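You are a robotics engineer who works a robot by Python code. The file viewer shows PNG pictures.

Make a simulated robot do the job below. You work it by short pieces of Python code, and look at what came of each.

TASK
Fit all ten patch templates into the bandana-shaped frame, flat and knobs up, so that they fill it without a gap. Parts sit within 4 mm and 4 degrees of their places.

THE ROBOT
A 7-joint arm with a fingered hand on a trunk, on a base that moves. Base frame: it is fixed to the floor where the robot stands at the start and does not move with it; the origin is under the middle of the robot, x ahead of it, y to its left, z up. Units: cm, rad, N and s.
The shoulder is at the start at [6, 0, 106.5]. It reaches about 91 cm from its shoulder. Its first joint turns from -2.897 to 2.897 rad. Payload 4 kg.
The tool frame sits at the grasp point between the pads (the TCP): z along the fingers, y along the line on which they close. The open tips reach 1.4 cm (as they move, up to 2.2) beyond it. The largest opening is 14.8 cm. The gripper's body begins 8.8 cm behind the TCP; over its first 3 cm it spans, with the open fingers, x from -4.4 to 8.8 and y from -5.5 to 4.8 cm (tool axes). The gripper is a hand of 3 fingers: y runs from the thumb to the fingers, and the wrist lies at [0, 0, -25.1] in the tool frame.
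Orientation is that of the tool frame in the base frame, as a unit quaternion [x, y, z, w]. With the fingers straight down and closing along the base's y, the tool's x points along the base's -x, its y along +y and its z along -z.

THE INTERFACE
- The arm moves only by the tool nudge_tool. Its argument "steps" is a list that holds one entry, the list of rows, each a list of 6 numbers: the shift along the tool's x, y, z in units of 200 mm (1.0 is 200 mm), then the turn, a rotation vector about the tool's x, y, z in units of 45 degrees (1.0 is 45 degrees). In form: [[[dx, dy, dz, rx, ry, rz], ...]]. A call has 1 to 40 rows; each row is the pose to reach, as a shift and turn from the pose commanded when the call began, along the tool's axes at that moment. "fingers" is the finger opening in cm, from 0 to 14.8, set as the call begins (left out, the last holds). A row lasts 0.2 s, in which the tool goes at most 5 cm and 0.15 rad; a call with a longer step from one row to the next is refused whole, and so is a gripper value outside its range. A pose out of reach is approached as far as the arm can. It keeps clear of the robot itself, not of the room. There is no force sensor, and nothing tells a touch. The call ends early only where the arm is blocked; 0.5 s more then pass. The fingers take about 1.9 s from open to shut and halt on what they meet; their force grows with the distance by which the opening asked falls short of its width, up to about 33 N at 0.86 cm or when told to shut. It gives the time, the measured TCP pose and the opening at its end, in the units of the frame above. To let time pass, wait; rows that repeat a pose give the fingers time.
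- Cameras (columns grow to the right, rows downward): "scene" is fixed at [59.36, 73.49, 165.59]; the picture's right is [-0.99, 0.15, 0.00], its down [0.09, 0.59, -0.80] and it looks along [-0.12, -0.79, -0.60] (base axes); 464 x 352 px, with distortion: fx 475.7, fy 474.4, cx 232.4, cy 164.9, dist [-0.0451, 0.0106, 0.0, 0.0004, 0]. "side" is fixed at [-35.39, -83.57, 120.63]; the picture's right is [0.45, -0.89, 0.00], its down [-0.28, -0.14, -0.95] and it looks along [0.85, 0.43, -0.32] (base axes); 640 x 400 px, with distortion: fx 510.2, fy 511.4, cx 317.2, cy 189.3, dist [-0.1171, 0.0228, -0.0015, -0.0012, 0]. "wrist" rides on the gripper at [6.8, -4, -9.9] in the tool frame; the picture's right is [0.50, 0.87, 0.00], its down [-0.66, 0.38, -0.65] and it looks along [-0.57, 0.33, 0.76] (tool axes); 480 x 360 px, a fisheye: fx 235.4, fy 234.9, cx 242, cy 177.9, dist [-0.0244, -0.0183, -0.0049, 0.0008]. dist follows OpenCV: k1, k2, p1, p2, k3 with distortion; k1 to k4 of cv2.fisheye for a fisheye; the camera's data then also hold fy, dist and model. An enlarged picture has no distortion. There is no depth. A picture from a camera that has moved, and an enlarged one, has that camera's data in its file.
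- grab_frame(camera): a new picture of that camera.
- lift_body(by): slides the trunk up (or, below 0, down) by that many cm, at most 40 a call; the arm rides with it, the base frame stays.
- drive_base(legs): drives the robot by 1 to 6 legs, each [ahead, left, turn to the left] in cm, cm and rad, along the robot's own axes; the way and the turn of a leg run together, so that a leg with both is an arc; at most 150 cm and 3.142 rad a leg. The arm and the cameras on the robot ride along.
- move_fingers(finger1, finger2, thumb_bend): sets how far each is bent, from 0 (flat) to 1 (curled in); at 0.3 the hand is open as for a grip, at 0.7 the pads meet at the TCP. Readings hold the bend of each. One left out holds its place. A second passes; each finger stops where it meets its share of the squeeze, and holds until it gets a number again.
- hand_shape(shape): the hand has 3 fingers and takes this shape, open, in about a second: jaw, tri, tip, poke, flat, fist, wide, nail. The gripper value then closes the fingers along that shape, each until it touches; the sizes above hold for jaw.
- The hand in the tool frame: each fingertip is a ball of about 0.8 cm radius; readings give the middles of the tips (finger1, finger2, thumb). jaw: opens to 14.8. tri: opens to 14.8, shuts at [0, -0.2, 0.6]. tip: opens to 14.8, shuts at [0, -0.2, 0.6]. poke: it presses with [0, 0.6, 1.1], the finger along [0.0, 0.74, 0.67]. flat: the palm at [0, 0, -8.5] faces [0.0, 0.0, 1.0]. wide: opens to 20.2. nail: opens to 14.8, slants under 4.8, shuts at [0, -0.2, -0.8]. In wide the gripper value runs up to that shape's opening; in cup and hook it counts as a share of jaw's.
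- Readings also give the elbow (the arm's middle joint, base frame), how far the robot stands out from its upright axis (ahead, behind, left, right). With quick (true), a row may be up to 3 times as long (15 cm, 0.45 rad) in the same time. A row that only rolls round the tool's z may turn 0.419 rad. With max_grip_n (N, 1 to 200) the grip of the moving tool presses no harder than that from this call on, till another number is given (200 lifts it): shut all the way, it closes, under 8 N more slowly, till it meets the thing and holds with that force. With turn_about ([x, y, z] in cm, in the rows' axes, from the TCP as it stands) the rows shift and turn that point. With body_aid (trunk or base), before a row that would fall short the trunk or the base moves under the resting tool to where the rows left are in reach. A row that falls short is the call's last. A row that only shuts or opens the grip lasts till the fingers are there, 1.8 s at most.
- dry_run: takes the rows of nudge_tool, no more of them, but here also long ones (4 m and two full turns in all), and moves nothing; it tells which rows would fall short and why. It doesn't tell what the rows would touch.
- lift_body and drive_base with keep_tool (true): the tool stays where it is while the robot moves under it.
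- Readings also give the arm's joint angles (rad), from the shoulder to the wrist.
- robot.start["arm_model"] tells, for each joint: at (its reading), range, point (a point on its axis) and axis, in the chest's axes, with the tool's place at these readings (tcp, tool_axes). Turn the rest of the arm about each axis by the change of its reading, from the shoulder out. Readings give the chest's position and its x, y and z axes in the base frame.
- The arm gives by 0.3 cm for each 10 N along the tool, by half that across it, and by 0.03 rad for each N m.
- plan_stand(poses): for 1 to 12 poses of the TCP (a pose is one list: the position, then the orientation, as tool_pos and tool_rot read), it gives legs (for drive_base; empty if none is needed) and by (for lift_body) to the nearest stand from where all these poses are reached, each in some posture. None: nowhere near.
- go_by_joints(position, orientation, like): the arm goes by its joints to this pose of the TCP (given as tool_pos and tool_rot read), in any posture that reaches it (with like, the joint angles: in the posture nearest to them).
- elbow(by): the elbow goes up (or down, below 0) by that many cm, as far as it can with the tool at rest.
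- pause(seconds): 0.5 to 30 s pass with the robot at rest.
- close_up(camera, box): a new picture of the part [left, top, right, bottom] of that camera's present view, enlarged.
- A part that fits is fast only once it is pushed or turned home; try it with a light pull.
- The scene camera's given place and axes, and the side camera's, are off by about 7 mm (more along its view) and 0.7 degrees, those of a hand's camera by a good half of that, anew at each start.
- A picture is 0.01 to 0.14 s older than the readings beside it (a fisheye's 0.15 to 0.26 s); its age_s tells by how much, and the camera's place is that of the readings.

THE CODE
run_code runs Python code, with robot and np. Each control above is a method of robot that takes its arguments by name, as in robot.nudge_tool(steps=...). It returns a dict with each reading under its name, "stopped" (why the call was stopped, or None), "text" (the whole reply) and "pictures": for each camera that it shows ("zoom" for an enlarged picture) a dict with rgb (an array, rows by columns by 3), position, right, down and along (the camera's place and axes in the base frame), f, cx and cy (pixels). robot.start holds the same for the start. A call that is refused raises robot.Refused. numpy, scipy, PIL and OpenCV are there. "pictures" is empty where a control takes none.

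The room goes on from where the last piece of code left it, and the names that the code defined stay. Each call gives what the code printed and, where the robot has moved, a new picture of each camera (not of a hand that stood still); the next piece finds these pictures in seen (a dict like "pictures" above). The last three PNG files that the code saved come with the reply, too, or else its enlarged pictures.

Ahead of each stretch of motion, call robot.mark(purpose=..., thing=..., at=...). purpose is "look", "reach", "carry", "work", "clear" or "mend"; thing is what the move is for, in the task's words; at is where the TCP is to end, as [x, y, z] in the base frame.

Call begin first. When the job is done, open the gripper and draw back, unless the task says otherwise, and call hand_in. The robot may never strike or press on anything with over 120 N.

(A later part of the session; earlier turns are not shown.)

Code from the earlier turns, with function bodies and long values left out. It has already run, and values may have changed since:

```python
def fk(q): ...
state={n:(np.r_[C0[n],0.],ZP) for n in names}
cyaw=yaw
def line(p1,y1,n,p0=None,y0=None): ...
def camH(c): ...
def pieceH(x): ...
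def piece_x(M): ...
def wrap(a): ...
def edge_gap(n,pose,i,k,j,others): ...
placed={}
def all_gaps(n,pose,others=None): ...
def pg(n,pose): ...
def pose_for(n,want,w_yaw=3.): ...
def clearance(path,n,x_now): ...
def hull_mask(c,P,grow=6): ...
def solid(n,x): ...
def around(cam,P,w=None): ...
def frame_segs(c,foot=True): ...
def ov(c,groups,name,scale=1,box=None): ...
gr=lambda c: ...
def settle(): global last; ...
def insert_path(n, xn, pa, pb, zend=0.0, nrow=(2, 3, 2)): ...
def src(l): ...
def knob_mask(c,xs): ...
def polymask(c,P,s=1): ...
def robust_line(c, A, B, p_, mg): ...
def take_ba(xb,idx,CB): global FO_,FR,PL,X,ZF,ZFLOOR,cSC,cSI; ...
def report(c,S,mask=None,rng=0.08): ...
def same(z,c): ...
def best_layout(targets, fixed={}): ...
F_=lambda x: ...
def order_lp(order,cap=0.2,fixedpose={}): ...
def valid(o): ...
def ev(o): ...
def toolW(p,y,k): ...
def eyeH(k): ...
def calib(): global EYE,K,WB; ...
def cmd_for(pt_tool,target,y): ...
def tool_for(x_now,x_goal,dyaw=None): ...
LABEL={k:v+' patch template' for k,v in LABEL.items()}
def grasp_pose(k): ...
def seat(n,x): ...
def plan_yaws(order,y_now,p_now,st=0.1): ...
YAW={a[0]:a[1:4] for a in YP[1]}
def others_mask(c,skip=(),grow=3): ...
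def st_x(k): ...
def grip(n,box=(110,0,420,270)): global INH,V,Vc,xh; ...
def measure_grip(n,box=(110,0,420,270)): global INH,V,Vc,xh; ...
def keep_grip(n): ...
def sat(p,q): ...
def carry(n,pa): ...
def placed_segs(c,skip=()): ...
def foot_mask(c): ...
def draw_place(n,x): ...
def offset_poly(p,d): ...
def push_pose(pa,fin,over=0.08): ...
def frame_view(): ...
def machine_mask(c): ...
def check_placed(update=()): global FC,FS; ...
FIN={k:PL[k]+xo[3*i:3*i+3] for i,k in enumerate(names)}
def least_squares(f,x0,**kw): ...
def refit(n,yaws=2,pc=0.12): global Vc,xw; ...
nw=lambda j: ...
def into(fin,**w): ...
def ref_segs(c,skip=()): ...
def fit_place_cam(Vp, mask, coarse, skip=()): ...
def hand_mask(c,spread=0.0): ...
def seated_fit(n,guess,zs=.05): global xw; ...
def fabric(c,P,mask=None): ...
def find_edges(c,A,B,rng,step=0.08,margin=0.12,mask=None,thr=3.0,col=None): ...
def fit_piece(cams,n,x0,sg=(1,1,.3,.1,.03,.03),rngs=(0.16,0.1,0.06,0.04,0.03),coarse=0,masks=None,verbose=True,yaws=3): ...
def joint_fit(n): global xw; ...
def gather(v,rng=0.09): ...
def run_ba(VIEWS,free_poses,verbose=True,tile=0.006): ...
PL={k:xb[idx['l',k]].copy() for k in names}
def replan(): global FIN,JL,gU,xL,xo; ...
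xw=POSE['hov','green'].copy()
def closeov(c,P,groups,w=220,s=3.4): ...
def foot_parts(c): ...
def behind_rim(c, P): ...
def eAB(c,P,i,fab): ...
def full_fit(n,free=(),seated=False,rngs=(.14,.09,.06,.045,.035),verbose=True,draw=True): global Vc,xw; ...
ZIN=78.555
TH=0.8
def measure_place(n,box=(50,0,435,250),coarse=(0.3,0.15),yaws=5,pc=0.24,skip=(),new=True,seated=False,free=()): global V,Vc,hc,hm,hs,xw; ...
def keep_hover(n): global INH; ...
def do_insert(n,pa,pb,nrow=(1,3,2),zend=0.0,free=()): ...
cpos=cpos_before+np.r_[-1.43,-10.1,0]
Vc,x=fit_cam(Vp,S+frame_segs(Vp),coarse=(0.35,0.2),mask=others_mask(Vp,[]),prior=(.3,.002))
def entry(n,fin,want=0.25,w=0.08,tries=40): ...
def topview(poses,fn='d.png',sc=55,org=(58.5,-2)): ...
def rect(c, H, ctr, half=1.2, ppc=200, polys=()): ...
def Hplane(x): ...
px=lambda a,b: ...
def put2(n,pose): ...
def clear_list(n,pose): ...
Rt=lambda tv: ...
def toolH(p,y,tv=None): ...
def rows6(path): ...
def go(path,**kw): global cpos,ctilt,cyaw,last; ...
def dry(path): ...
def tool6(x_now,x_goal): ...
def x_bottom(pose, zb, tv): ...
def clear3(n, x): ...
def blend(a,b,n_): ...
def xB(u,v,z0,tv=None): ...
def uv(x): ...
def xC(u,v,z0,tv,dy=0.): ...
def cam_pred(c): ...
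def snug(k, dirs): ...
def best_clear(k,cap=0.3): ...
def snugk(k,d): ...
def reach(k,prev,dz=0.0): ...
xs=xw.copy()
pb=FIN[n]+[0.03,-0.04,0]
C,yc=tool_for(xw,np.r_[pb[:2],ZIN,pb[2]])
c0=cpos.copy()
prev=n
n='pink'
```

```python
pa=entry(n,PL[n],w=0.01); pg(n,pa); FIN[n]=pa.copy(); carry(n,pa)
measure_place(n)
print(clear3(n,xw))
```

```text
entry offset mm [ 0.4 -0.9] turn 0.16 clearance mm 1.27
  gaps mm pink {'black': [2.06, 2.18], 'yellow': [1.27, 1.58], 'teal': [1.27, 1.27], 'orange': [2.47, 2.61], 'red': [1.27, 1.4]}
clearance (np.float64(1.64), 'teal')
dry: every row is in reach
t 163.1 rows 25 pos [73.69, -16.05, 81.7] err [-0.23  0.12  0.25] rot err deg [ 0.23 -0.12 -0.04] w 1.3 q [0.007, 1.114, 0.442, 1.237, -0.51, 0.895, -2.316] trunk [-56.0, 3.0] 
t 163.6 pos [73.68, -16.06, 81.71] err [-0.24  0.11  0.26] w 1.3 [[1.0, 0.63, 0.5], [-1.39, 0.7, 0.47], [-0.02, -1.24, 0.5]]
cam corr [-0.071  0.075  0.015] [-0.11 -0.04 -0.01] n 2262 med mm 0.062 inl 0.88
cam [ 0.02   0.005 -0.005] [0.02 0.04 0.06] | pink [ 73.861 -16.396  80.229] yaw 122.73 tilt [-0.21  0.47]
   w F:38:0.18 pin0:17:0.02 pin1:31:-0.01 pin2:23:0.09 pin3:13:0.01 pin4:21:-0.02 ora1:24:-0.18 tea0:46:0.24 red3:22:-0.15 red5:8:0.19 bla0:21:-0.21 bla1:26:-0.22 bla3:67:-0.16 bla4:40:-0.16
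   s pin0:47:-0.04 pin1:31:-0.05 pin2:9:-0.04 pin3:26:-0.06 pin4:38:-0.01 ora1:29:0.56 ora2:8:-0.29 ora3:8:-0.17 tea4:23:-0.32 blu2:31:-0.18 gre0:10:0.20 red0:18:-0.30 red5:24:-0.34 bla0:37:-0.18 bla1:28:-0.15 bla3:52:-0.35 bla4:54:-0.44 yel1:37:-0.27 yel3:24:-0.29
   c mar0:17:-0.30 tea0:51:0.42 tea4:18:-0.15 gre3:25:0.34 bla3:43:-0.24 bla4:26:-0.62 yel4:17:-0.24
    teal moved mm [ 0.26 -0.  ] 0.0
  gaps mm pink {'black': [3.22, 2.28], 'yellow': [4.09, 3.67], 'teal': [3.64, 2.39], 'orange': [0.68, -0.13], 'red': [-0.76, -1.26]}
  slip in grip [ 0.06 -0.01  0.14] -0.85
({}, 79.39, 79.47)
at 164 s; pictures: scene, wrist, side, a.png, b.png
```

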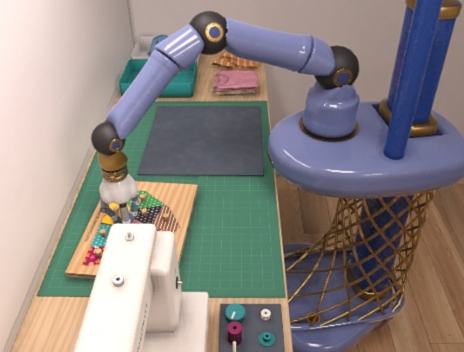

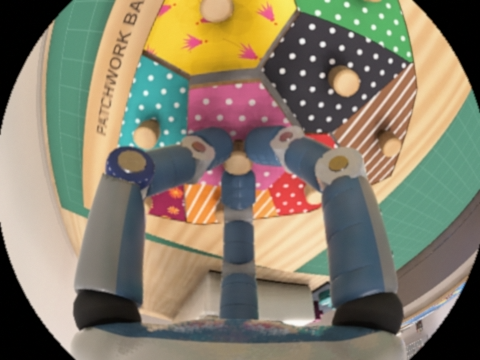

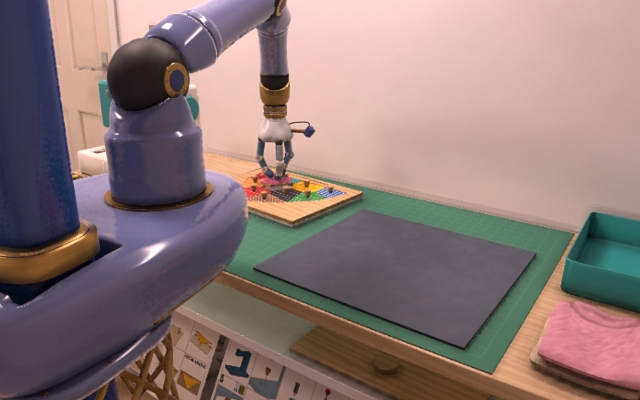

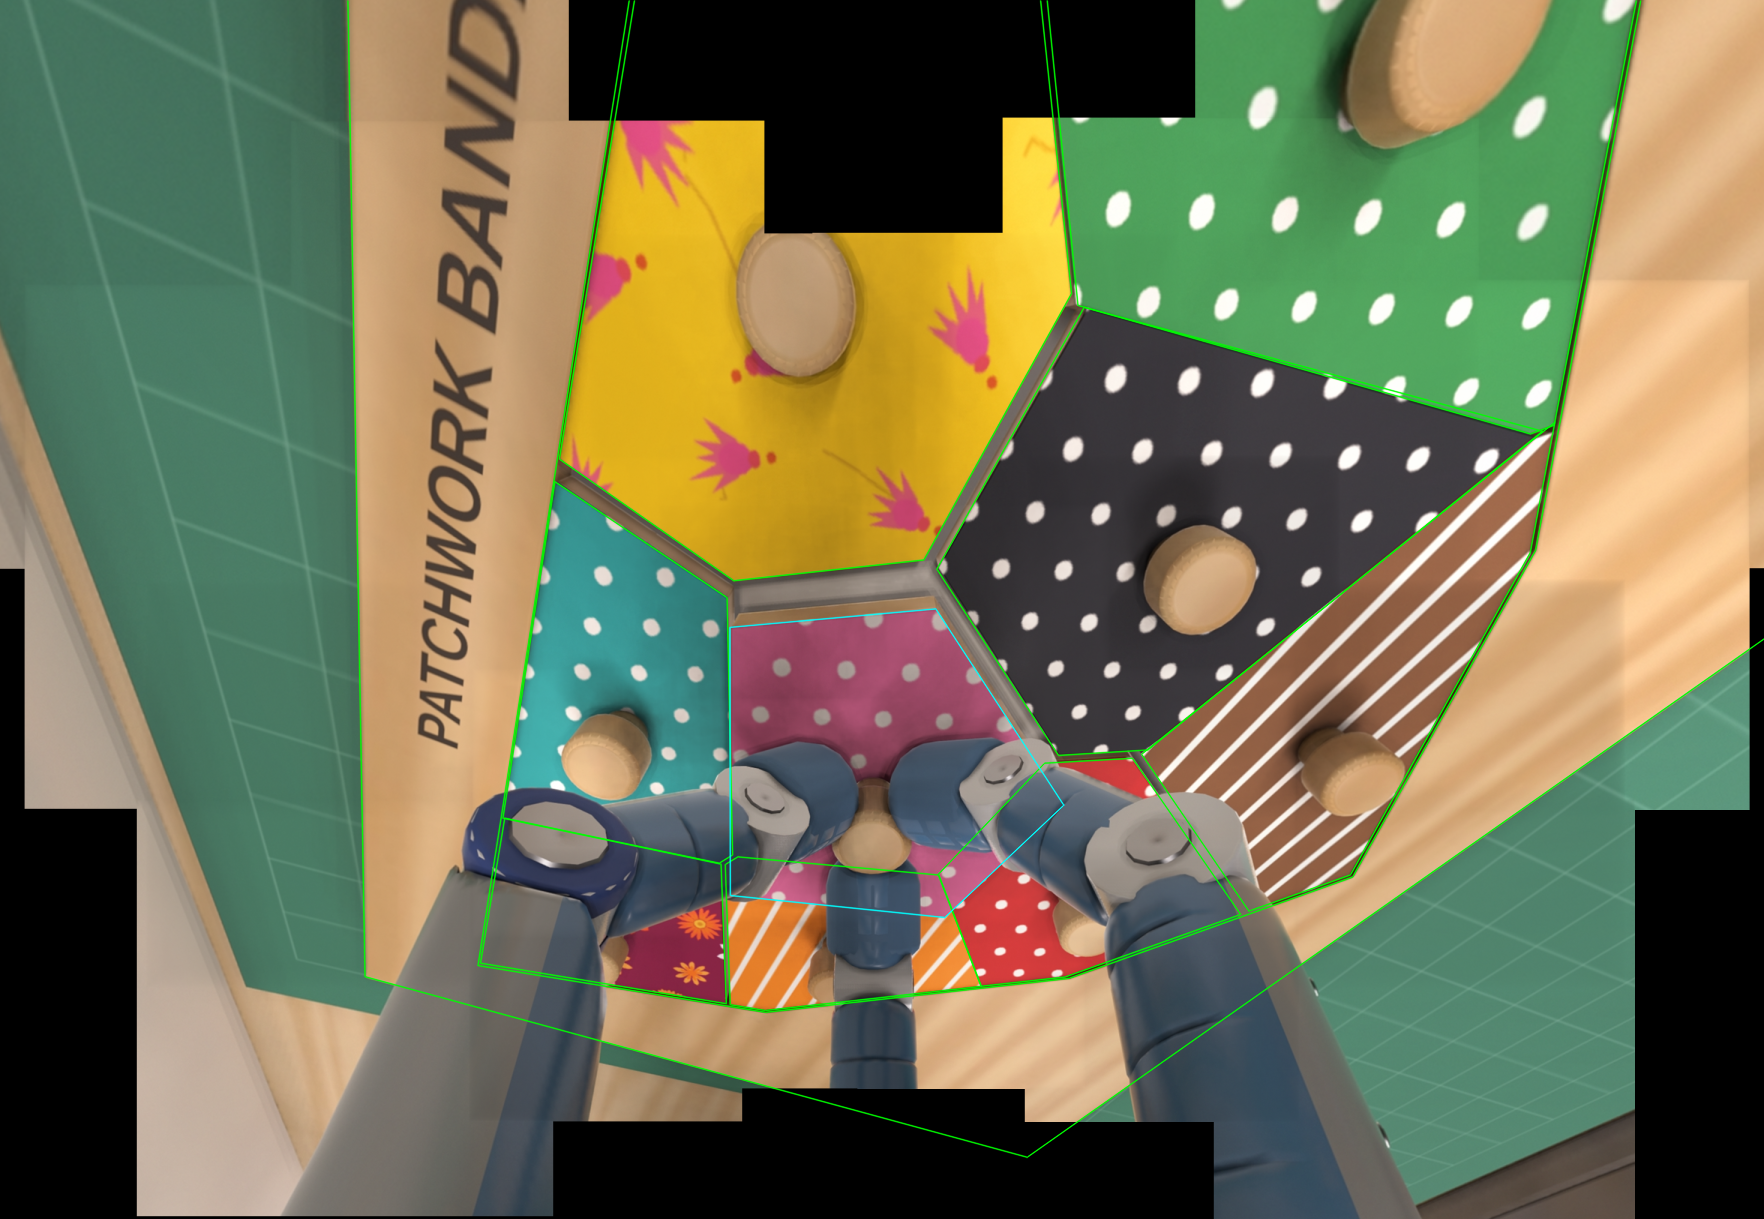

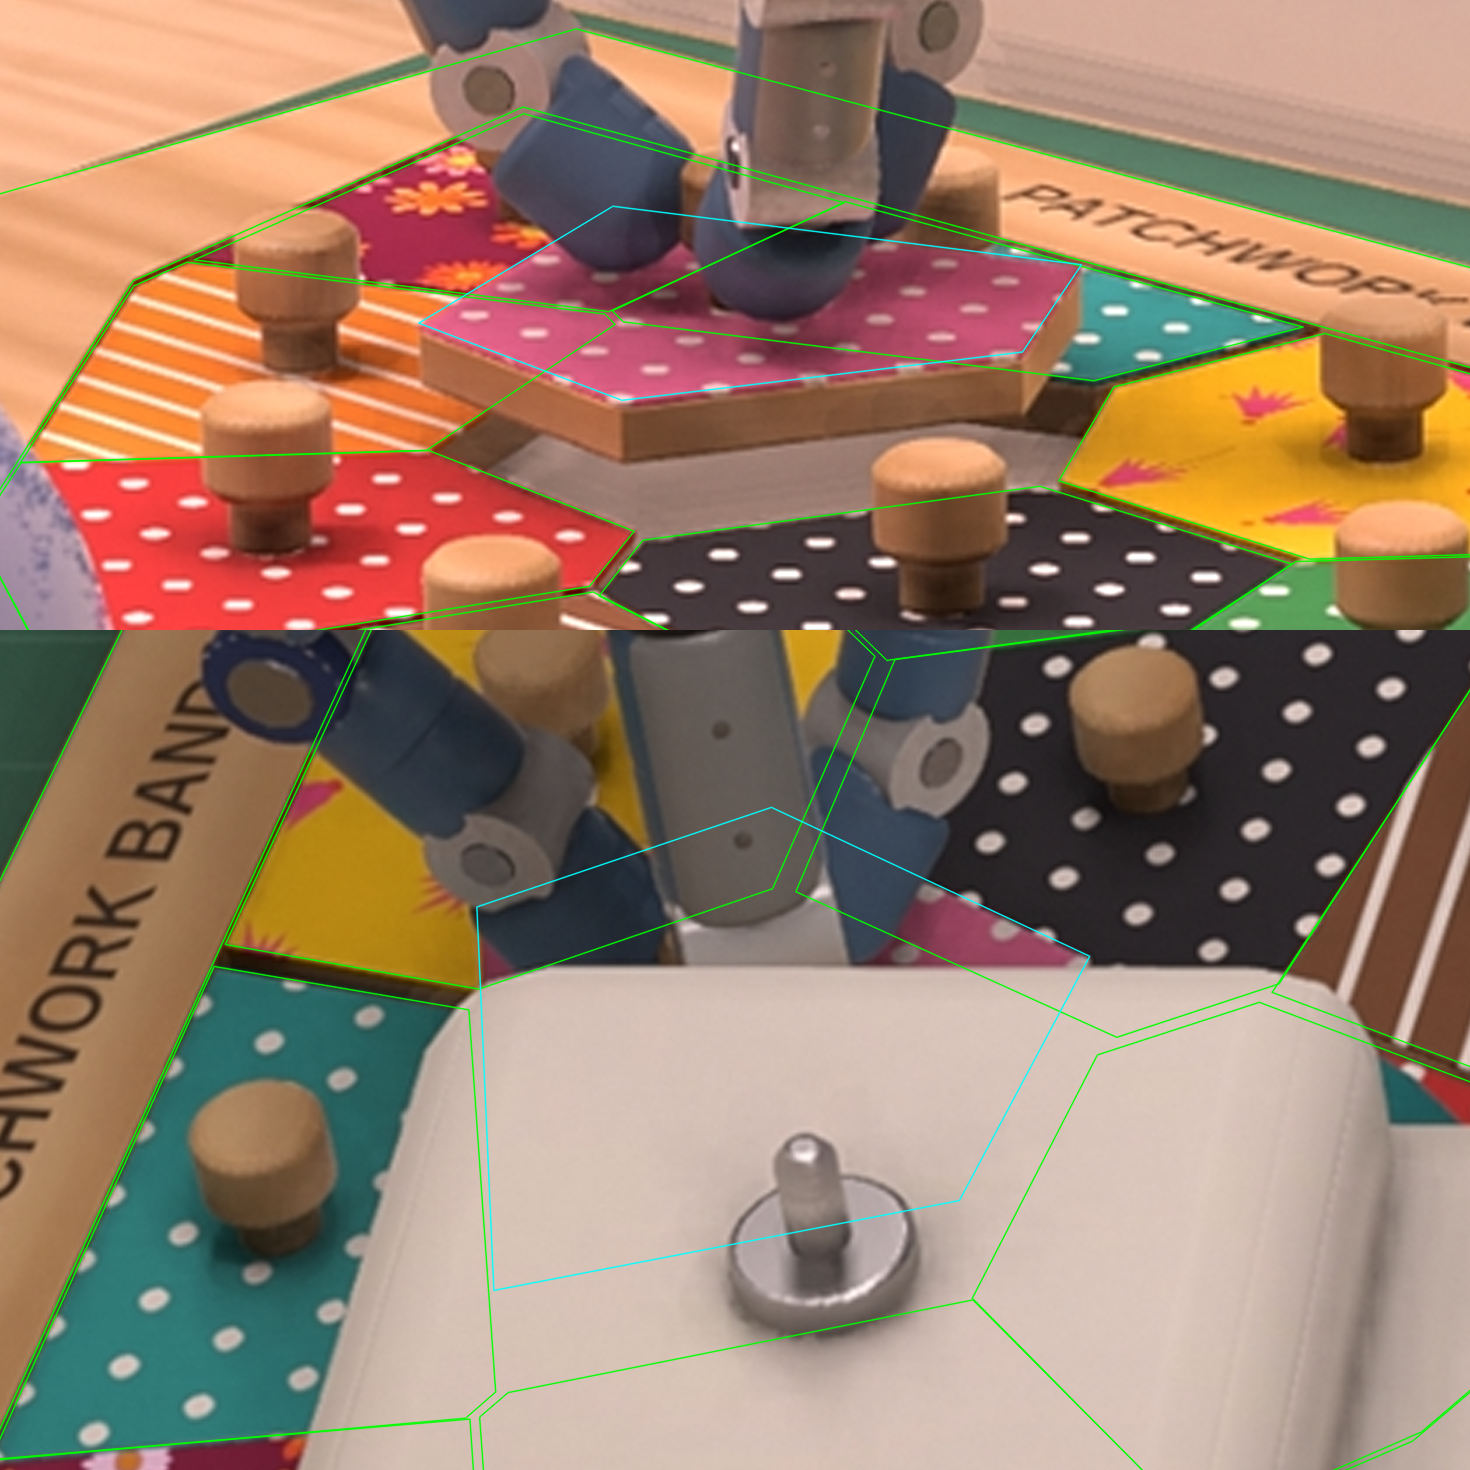

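```python
INH=np.linalg.inv(camH(Vc))@pieceH(xw); xs=xw.copy(); c0=cpos.copy()
pa=entry(n,PL[n],w=0.01); pg(n,pa)
b=(pieceH(xw)@[0,0,-TH,1])[:2]; print('underside off',10*(b-xw[:2]),'corr',10*(pa[:2]-b),np.degrees(wrap(pa[2]-xw[3])))
A,ya=tool_for(xw,np.r_[pa[:2]-(b-xw[:2]),78.82+TH,pa[2]])
path=[]
for k,(s,t) in enumerate(((.4,.15),(.9,.45),(1,.8),(1,1))):
    p=cpos+s*(A-cpos); p[2]=cpos[2]+t*(A[2]-cpos[2]); path.append((p,cyaw+s*(ya-cyaw)))
robot.mark(purpose='carry',thing=LABEL[n],at=tool_for(xw,np.r_[pa[:2],ZIN,pa[2]])[0].round(1).tolist())
go(path); settle()
measure_place(n,coarse=(0.2,0.1))
b=(pieceH(xw)@[0,0,-TH,1])[:2]; pg(n,np.r_[b,xw[3]])
print(clear3(n,xw),'moved',(xw-xs).round(3),'cmd',cpos-c0)
```

```text
entry offset mm [ 0.6 -0.8] turn 0.16 clearance mm 1.34
  gaps mm pink {'black': [2.41, 2.43], 'yellow': [1.34, 1.62], 'teal': [1.34, 1.34], 'orange': [2.25, 2.45], 'red': [1.34, 1.62]}
underside off [-0.06539201 -0.02992473] corr [ 1.96122549 -1.93196283] 1.0649828861176889
t 164.8 rows 4 pos [74.05, -16.27, 81.06] err [-0.07  0.09  0.22] rot err deg [ 0.23 -0.11 -0.12] w 1.3 q [0.009, 1.133, 0.443, 1.216, -0.515, 0.899, -2.339] trunk [-56.0, 3.0] 
t 165.3 pos [74.05, -16.25, 81.06] err [-0.07  0.11  0.22] w 1.33 [[1.0, 0.63, 0.5], [-1.34, 0.65, 0.48], [-0.02, -1.24, 0.5]]
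cam corr [-0.07   0.079  0.1  ] [-0.06 -0.05 -0.03] n 2133 med mm 0.057 inl 0.88
cam [0.02  0.009 0.003] [-0.    0.03  0.06] | pink [ 74.199 -16.551  79.68 ] yaw 123.03 tilt [0.17 0.97]
   w F:38:0.19 F:60:0.17 pin0:18:-0.01 pin1:31:-0.01 pin2:24:-0.05 pin3:14:0.04 pin4:21:-0.07 ora1:24:-0.16 bla0:30:-0.15 bla1:27:-0.23 bla3:68:-0.19 bla4:39:-0.17
   s pin0:46:-0.02 pin1:27:-0.14 pin2:18:-0.01 pin3:26:-0.07 pin4:38:-0.15 ora1:29:0.63 ora2:8:-0.32 ora3:4:-0.19 tea4:20:-0.33 blu2:31:-0.19 red0:18:-0.33 red5:25:-0.35 bla0:36:-0.21 bla3:50:-0.41 bla4:46:-0.45 yel1:35:-0.29 yel3:24:-0.31
   c mar0:17:-0.23 mar1:7:-0.23 tea0:50:0.35 gre3:15:0.39 bla3:40:-0.29 bla4:23:-0.62 yel4:13:-0.28
  gaps mm pink {'black': [4.08, 3.39], 'yellow': [1.46, 1.24], 'teal': [0.33, -0.57], 'orange': [2.33, 1.87], 'red': [2.75, 2.5]}
  slip in grip [ 0.01  0.03 -0.  ] -0.65
  gaps mm pink {'black': [4.01, 3.32], 'yellow': [1.52, 1.3], 'teal': [0.46, -0.44], 'orange': [2.29, 1.83], 'red': [2.61, 2.37]}
({'maroon': 5.92, 'orange': 2.91, 'teal': 2.6, 'red': 3.79, 'black': 3.34, 'yellow': 2.6}, 78.81, 78.95) moved [ 0.338 -0.154 -0.549  0.005  0.007  0.009] cmd [ 0.20118619 -0.18944654 -0.60907139]
at 165 s; pictures: scene, wrist, side, a.png, b.png
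```

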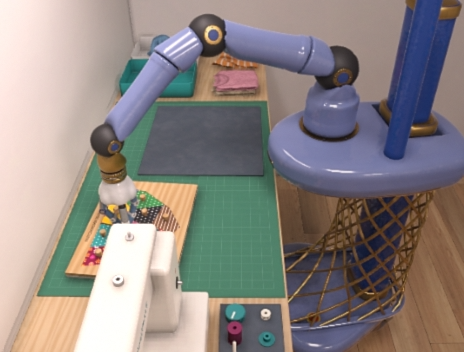

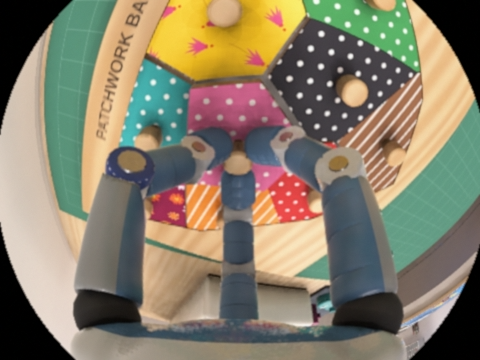

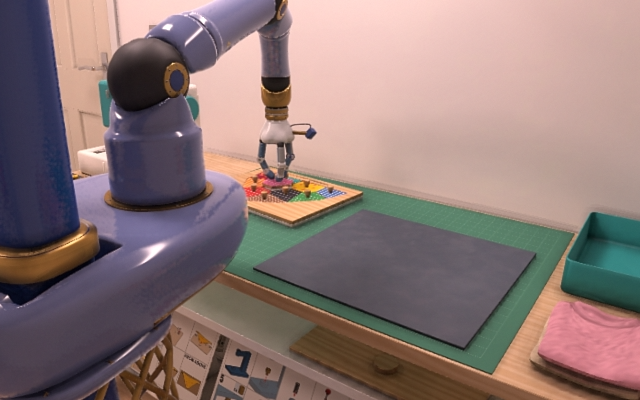

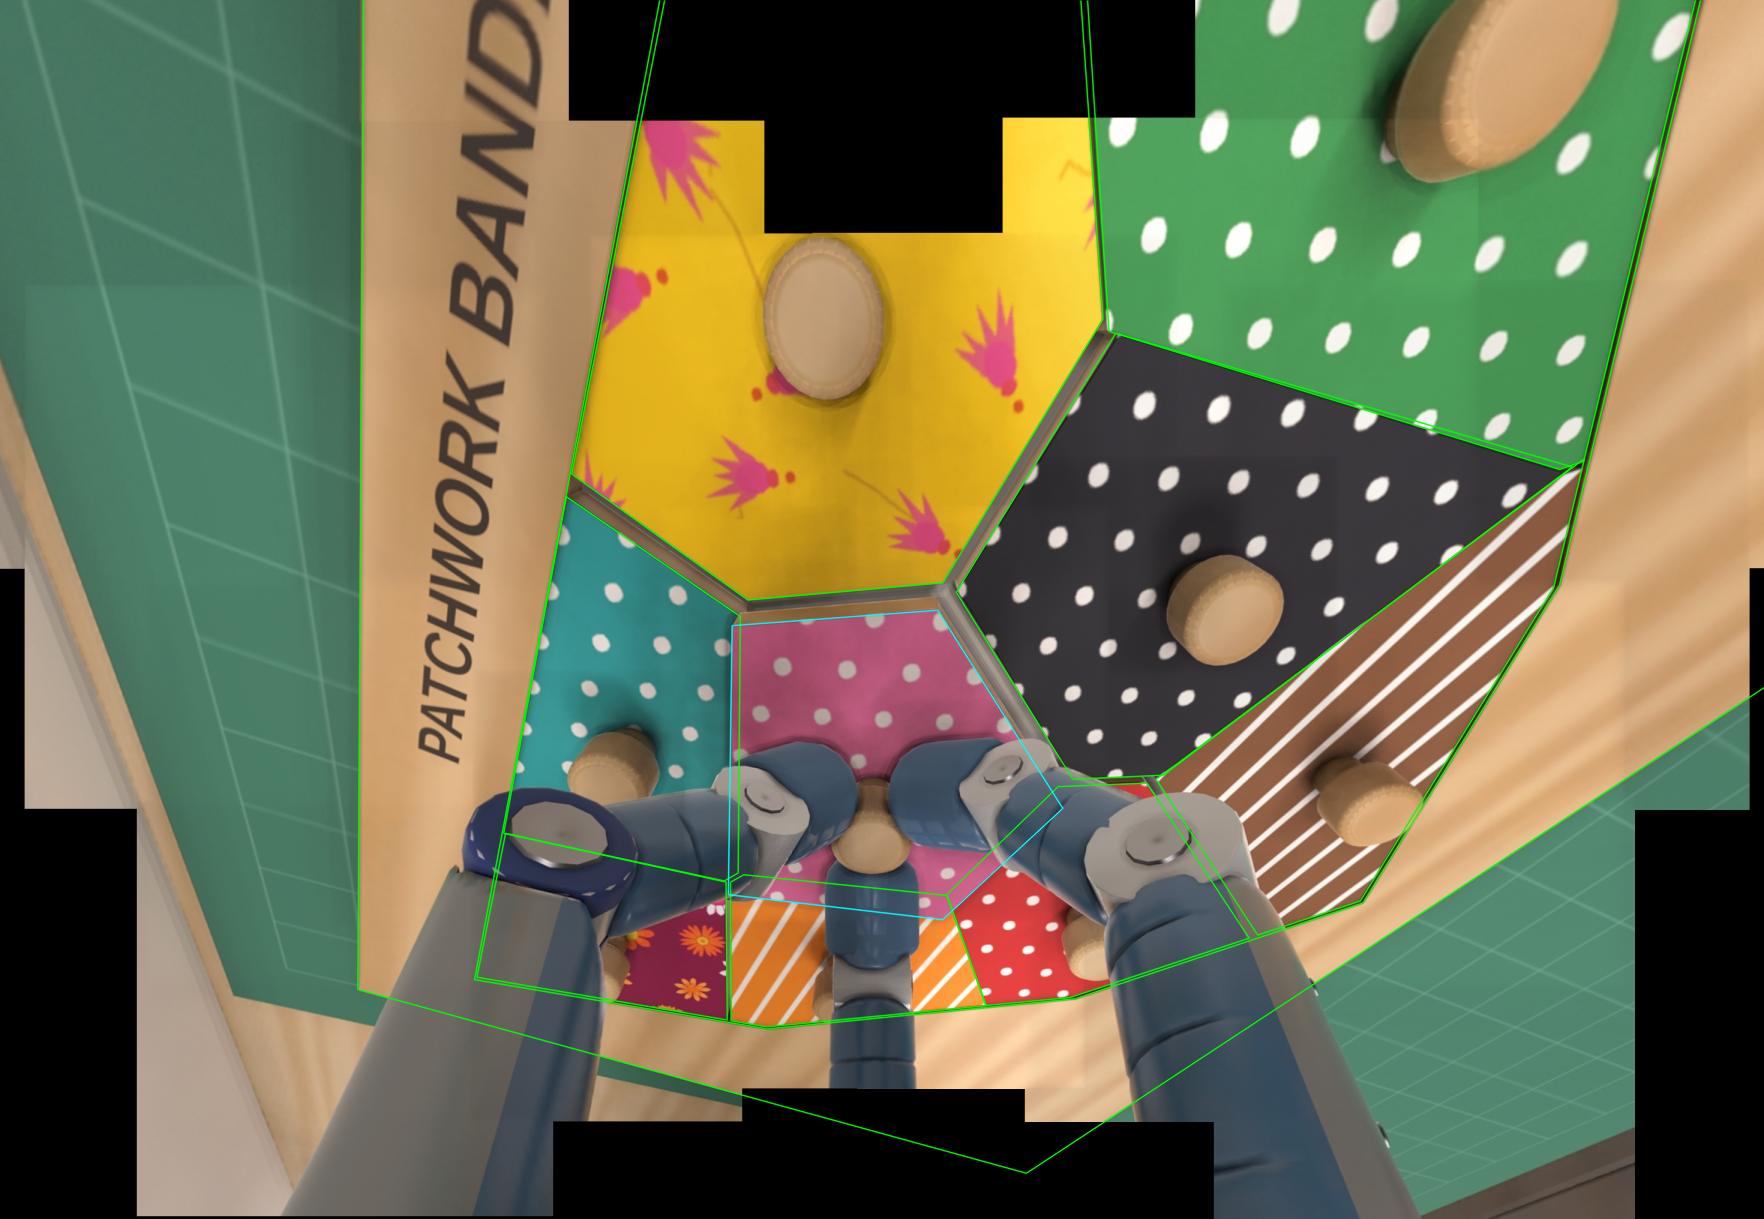

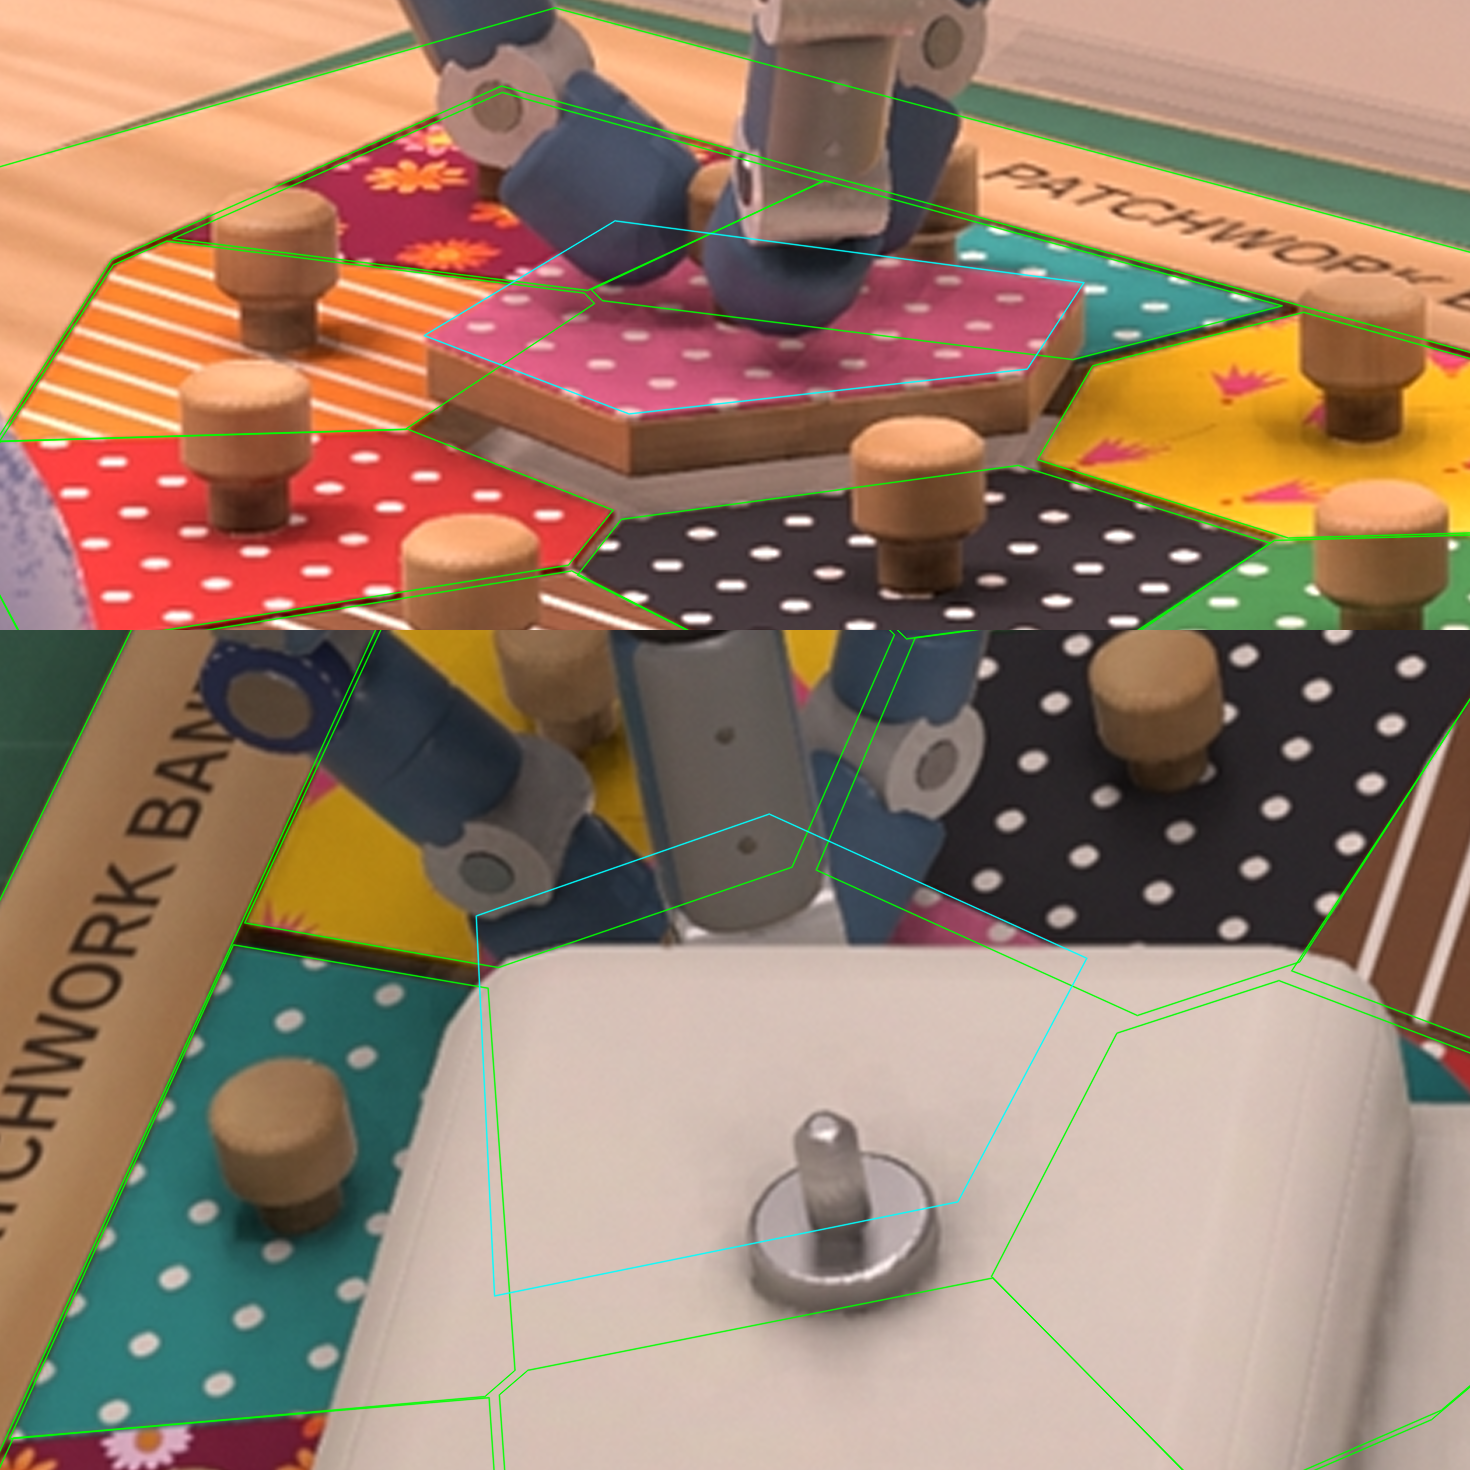

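```python
INH=np.linalg.inv(camH(Vc))@pieceH(xw); xs=xw.copy(); c0=cpos.copy()
pa=entry(n,PL[n],w=0.01)+[-0.01,0.01,0]; pg(n,pa)
b=(pieceH(xw)@[0,0,-TH,1])[:2]; print('corr',10*(pa[:2]-b),np.degrees(wrap(pa[2]-xw[3])))
A,ya=tool_for(xw,np.r_[pa[:2]-(b-xw[:2]),78.15+TH,pa[2]+np.radians(0.15)])
path=[]
for k,(s,t) in enumerate(((.6,.03),(1,.12),(1,.3),(1,.6),(1,.88),(1,1))):
    p=cpos+s*(A-cpos); p[2]=cpos[2]+t*(A[2]-cpos[2]); path.append((p,cyaw+s*(ya-cyaw)))
robot.mark(purpose='carry',thing=LABEL[n],at=tool_for(xw,np.r_[pa[:2],ZIN,pa[2]])[0].round(1).tolist())
go(path); settle()
measure_place(n,coarse=(0.2,0.1))
b=(pieceH(xw)@[0,0,-TH,1])[:2]; pg(n,np.r_[b,xw[3]])
print(clear3(n,xw),'moved',(xw-xs).round(3),'cmd',cpos-c0)
```

```text
entry offset mm [ 0.7 -0.8] turn 0.16 clearance mm 1.32
  gaps mm pink {'black': [2.54, 2.53], 'yellow': [1.45, 1.73], 'teal': [1.42, 1.41], 'orange': [2.04, 2.3], 'red': [1.19, 1.51]}
corr [-1.35972591 -0.33226376] 0.7626405214870633
t 166.6 rows 6 pos [73.92, -16.26, 80.36] err [-0.07  0.13  0.25] rot err deg [ 0.07 -0.09 -0.14] w 1.24 q [0.01, 1.143, 0.443, 1.22, -0.522, 0.887, -2.351] trunk [-56.0, 3.0] 
t 167.1 pos [73.92, -16.26, 80.35] err [-0.07  0.13  0.24] w 1.24 [[1.08, 0.57, 0.54], [-1.3, 0.7, 0.54], [-0.02, -1.24, 0.5]]
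cam corr [-0.077  0.008  0.134] [ 0.02 -0.03  0.03] n 2089 med mm 0.059 inl 0.89
cam [0.023 0.014 0.006] [-0.02  0.02  0.07] | pink [ 74.011 -16.617  79.005] yaw 124.54 tilt [0.51 1.21]
   w F:36:0.18 pin0:18:-0.08 pin1:31:-0.02 pin2:23:-0.03 pin3:14:0.04 pin4:21:-0.04 bla1:23:-0.23 bla3:64:-0.20 bla4:40:-0.16
   s pin0:25:-0.01 pin1:32:-0.10 pin2:19:-0.04 pin3:28:-0.15 pin4:39:-0.15 mar1:5:-0.20 ora1:30:0.65 ora2:10:-0.28 tea4:23:-0.30 blu2:31:-0.16 red0:13:-0.29 red5:25:-0.30 bla0:23:-0.17 bla3:51:-0.37 bla4:49:-0.38 yel1:35:-0.25 yel3:28:-0.29
   c mar0:16:-0.22 tea0:52:0.30 gre3:7:0.43 bla3:44:-0.26 bla4:25:-0.65
  gaps mm pink {'black': [1.61, 2.29], 'yellow': [1.01, 1.8], 'teal': [1.48, 2.35], 'orange': [1.88, 2.89], 'red': [0.65, 1.55]}
  slip in grip [-0.03  0.02 -0.  ] 0.61
  gaps mm pink {'black': [1.56, 2.23], 'yellow': [1.13, 1.92], 'teal': [1.64, 2.51], 'orange': [1.79, 2.8], 'red': [0.47, 1.37]}
({'maroon': 5.91, 'orange': 1.78, 'teal': 1.67, 'red': 0.48, 'black': 1.56, 'yellow': 1.14}, 78.11, 78.29) moved [-0.188 -0.066 -0.675  0.026  0.006  0.004] cmd [-0.13152667 -0.03211056 -0.73048379]
at 167 s; pictures: scene, wrist, side, a.png, b.png
```

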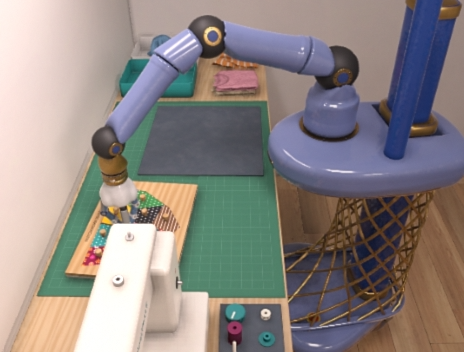

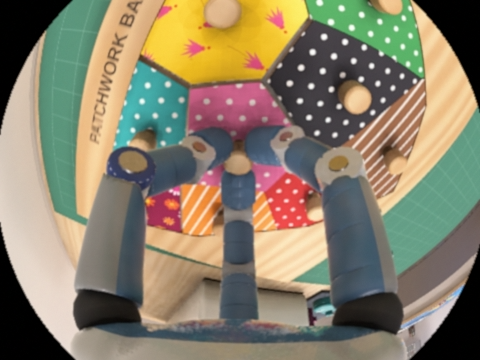

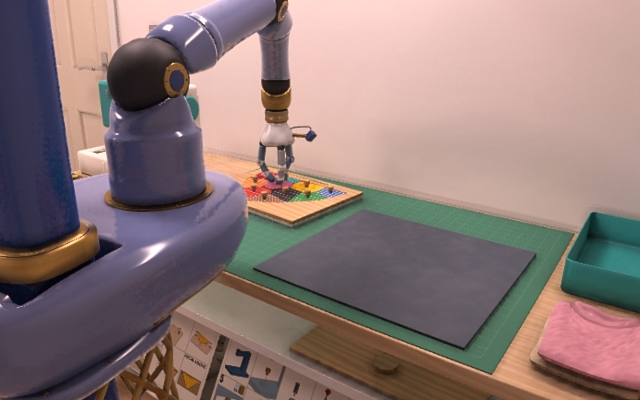

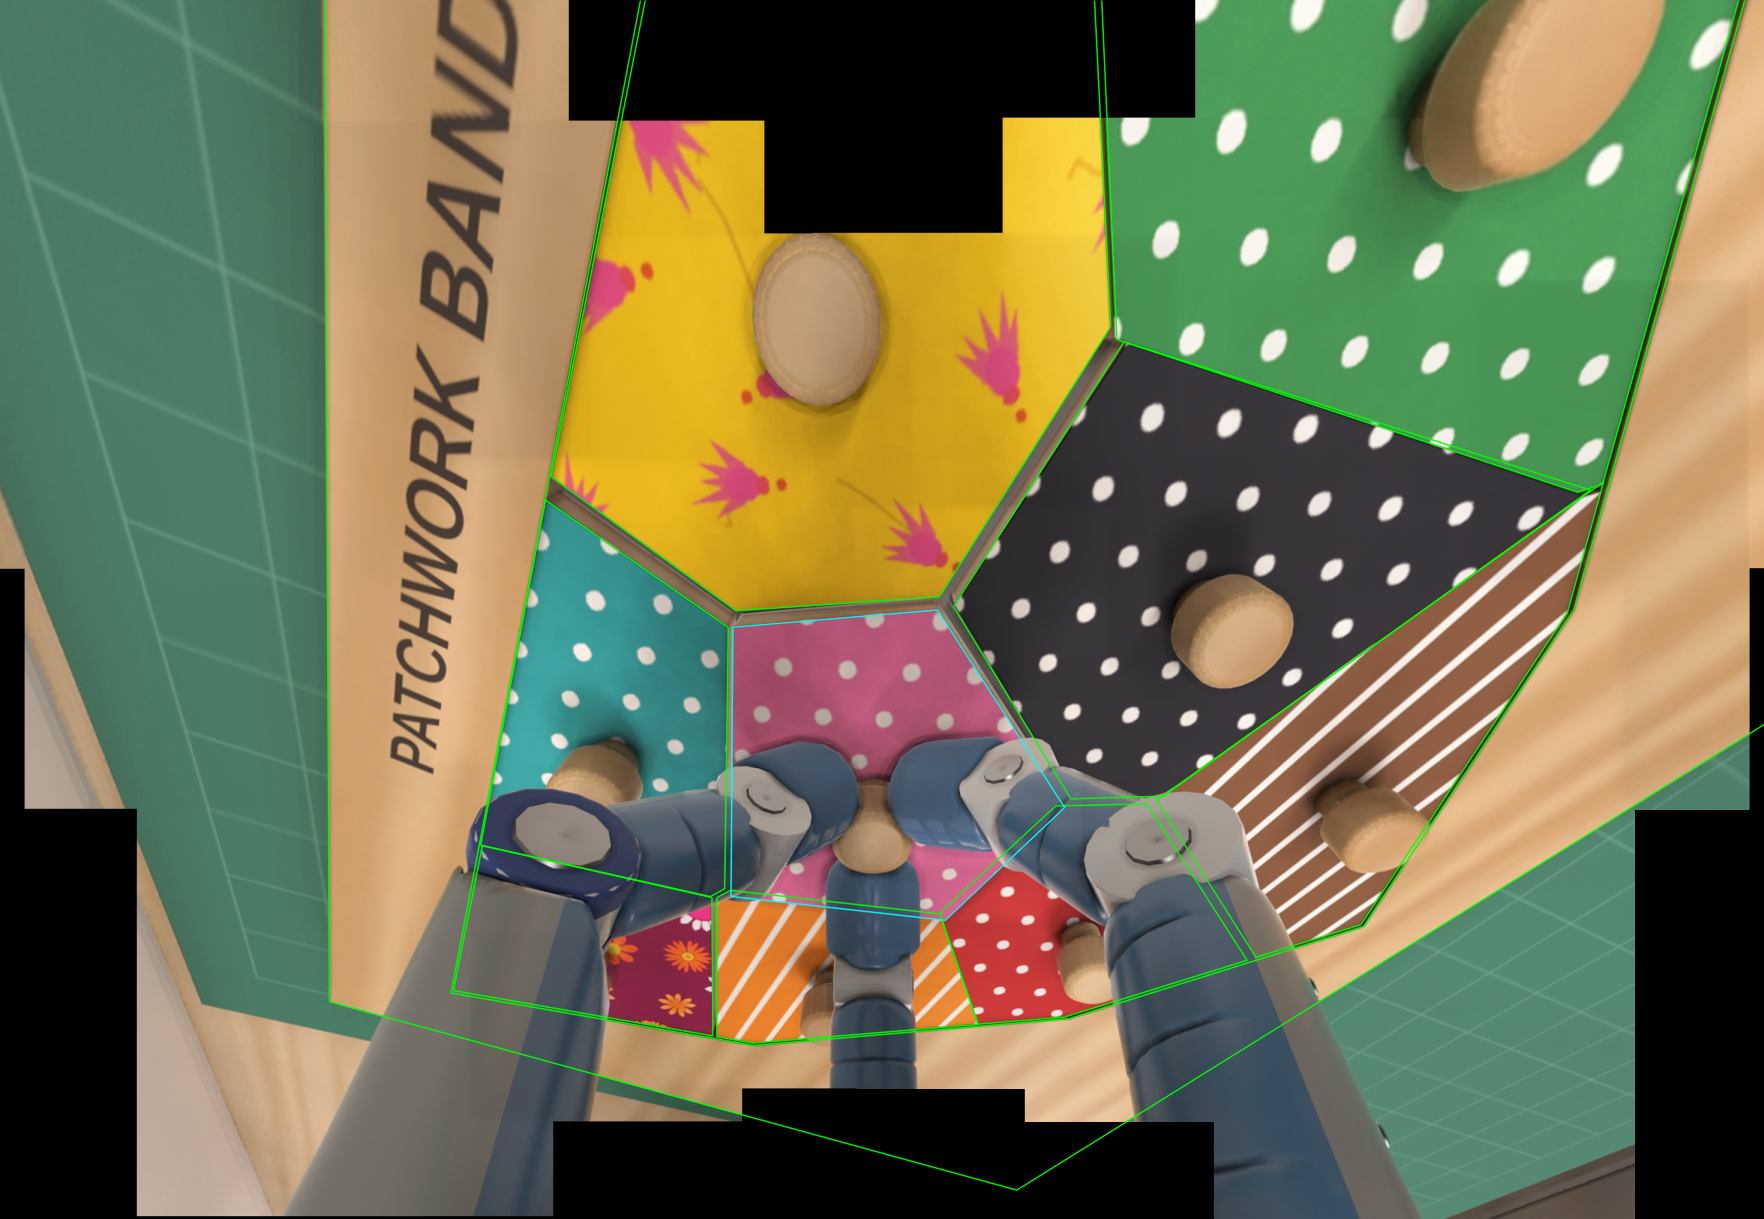

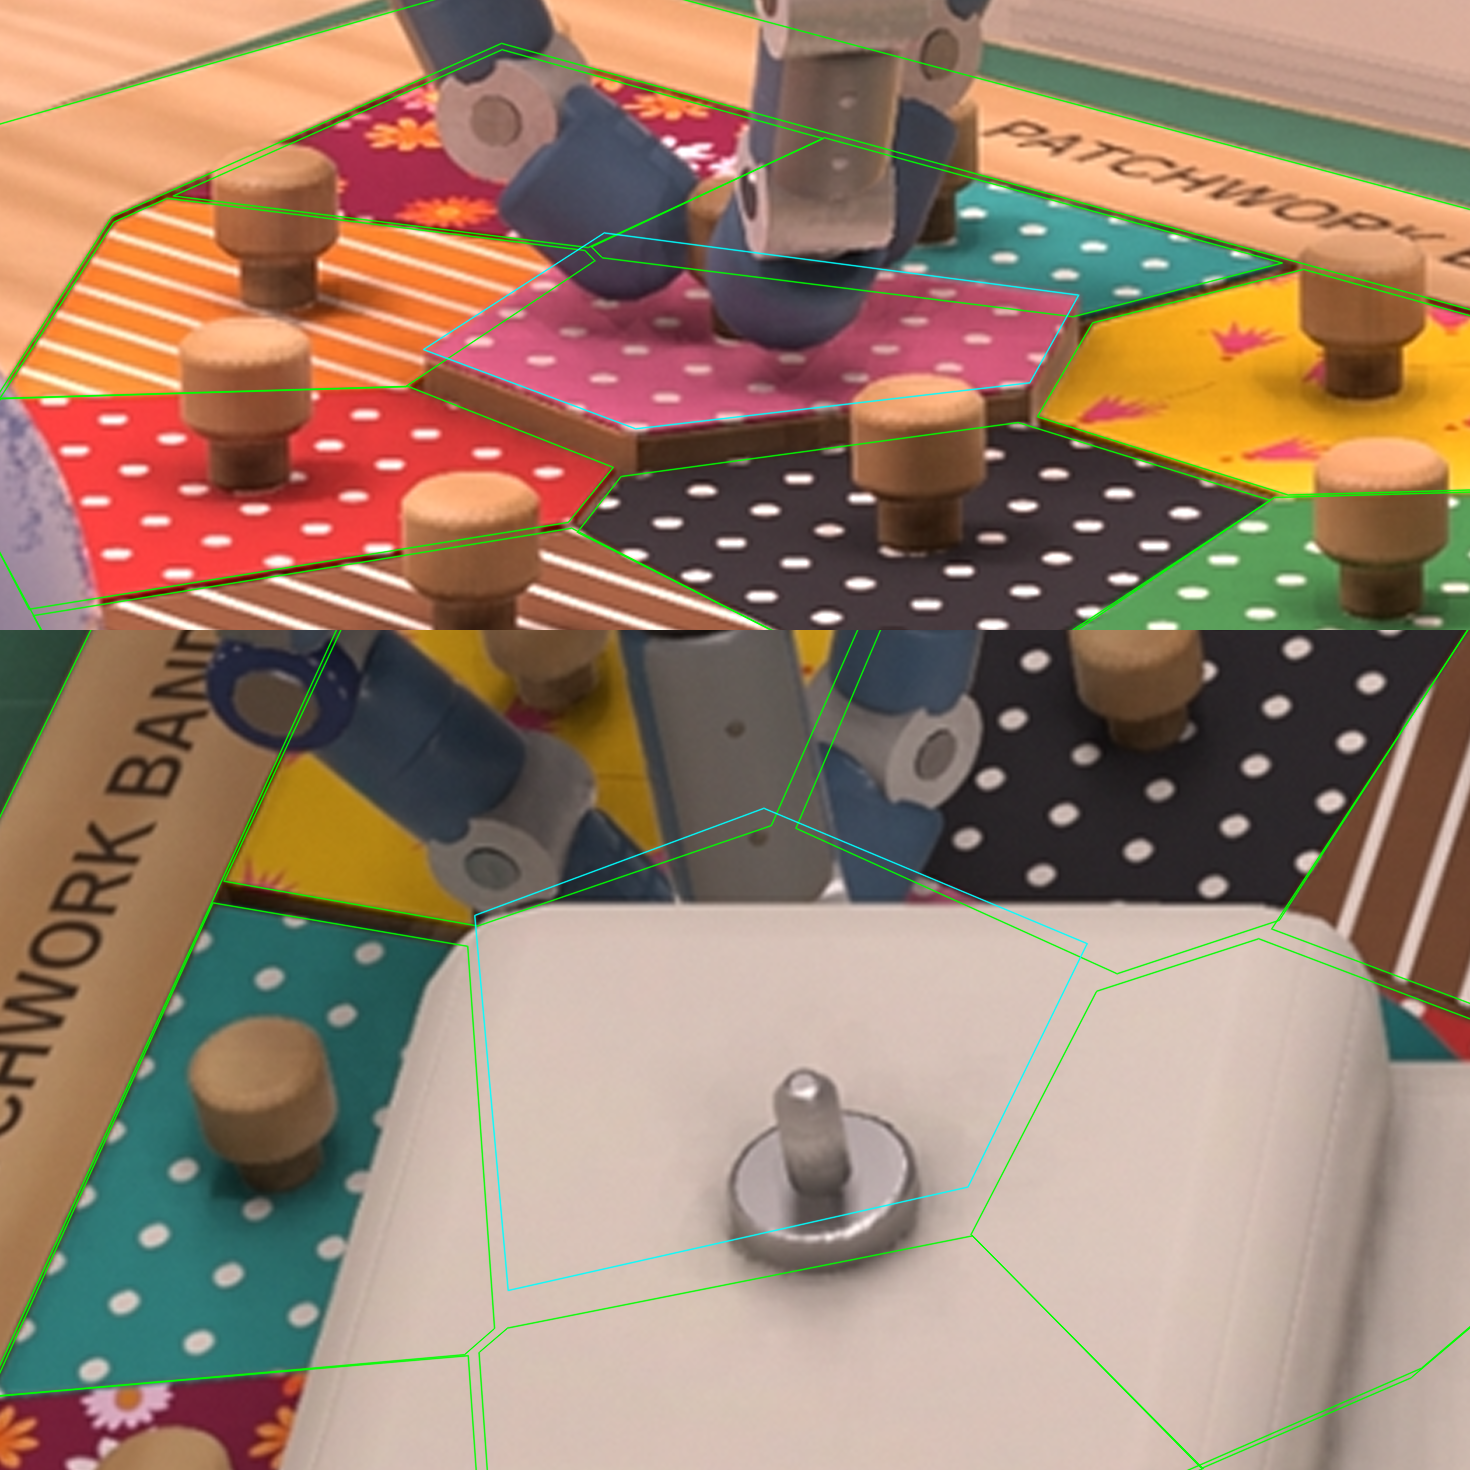

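```python
INH=np.linalg.inv(camH(Vc))@pieceH(xw); xs=xw.copy(); c0=cpos.copy()
C,yc=tool_for(xw,np.r_[74.03,-16.60,ZIN-0.03,xw[3]-np.radians(0.6)])
robot.mark(purpose='carry',thing=LABEL[n],at=C.round(1).tolist())
go(line(C,yc,3)); settle()
measure_place(n,coarse=(0.2,0.1),seated=True)
print(clear3(n,xw),'moved',(xw-xs).round(3),'cmd',cpos-c0)
```

```text
t 168.0 rows 3 pos [73.87, -16.21, 79.84] err [-0.14  0.16  0.21] rot err deg [ 0.25  0.05 -0.02] w 1.25 q [0.007, 1.154, 0.438, 1.215, -0.524, 0.881, -2.344] trunk [-56.0, 3.0] 
t 168.5 pos [73.88, -16.21, 79.84] err [-0.13  0.16  0.21] w 1.25 [[1.08, 0.57, 0.54], [-1.3, 0.7, 0.54], [-0.07, -1.2, 0.54]]
cam corr [-0.011  0.008  0.171] [-0.04 -0.04  0.08] n 2044 med mm 0.063 inl 0.88
cam [0.029 0.008 0.003] [-0.01  0.03  0.08] | pink [ 74.055 -16.604  78.55 ] yaw 124.47 tilt [-0.13  0.14]
   w F:36:0.15 pin0:18:0.08 pin1:30:-0.06 pin2:23:0.04 pin3:14:0.04 pin4:20:-0.05 ora1:21:-0.20 ora3:17:-0.19 red1:18:-0.15 bla1:19:-0.24 bla3:60:-0.24
   s pin0:27:-0.06 pin1:33:-0.16 pin2:18:-0.17 pin3:27:-0.11 pin4:40:-0.14 mar0:5:-0.18 mar1:8:-0.26 ora0:4:-0.23 ora1:27:0.55 ora2:10:-0.16 tea0:42:-0.15 tea4:24:-0.23 gre5:46:-0.25 red2:21:-0.19 red5:22:-0.24 bla3:51:-0.33 bla4:66:-0.35 yel1:30:-0.15 yel3:32:-0.21 yel4:35:-0.18
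   c mar0:16:-0.20 tea0:51:0.34 bro0:6:-0.17 bla3:42:-0.23 bla4:29:-0.66
  gaps mm pink {'black': [1.95, 2.62], 'yellow': [1.05, 1.79], 'teal': [1.04, 1.85], 'orange': [1.91, 2.85], 'red': [1.09, 1.96]}
  slip in grip [ 0.01 -0.01  0.02] 0.48
({'maroon': 5.88, 'orange': 1.93, 'teal': 1.08, 'red': 1.08, 'black': 1.92, 'yellow': 1.04}, 77.73, 77.76) moved [ 0.044  0.013 -0.455 -0.001 -0.011 -0.019] cmd [ 0.0160895   0.0157105  -0.47973417]
at 168 s; pictures: scene, wrist, side, a.png, b.png
```

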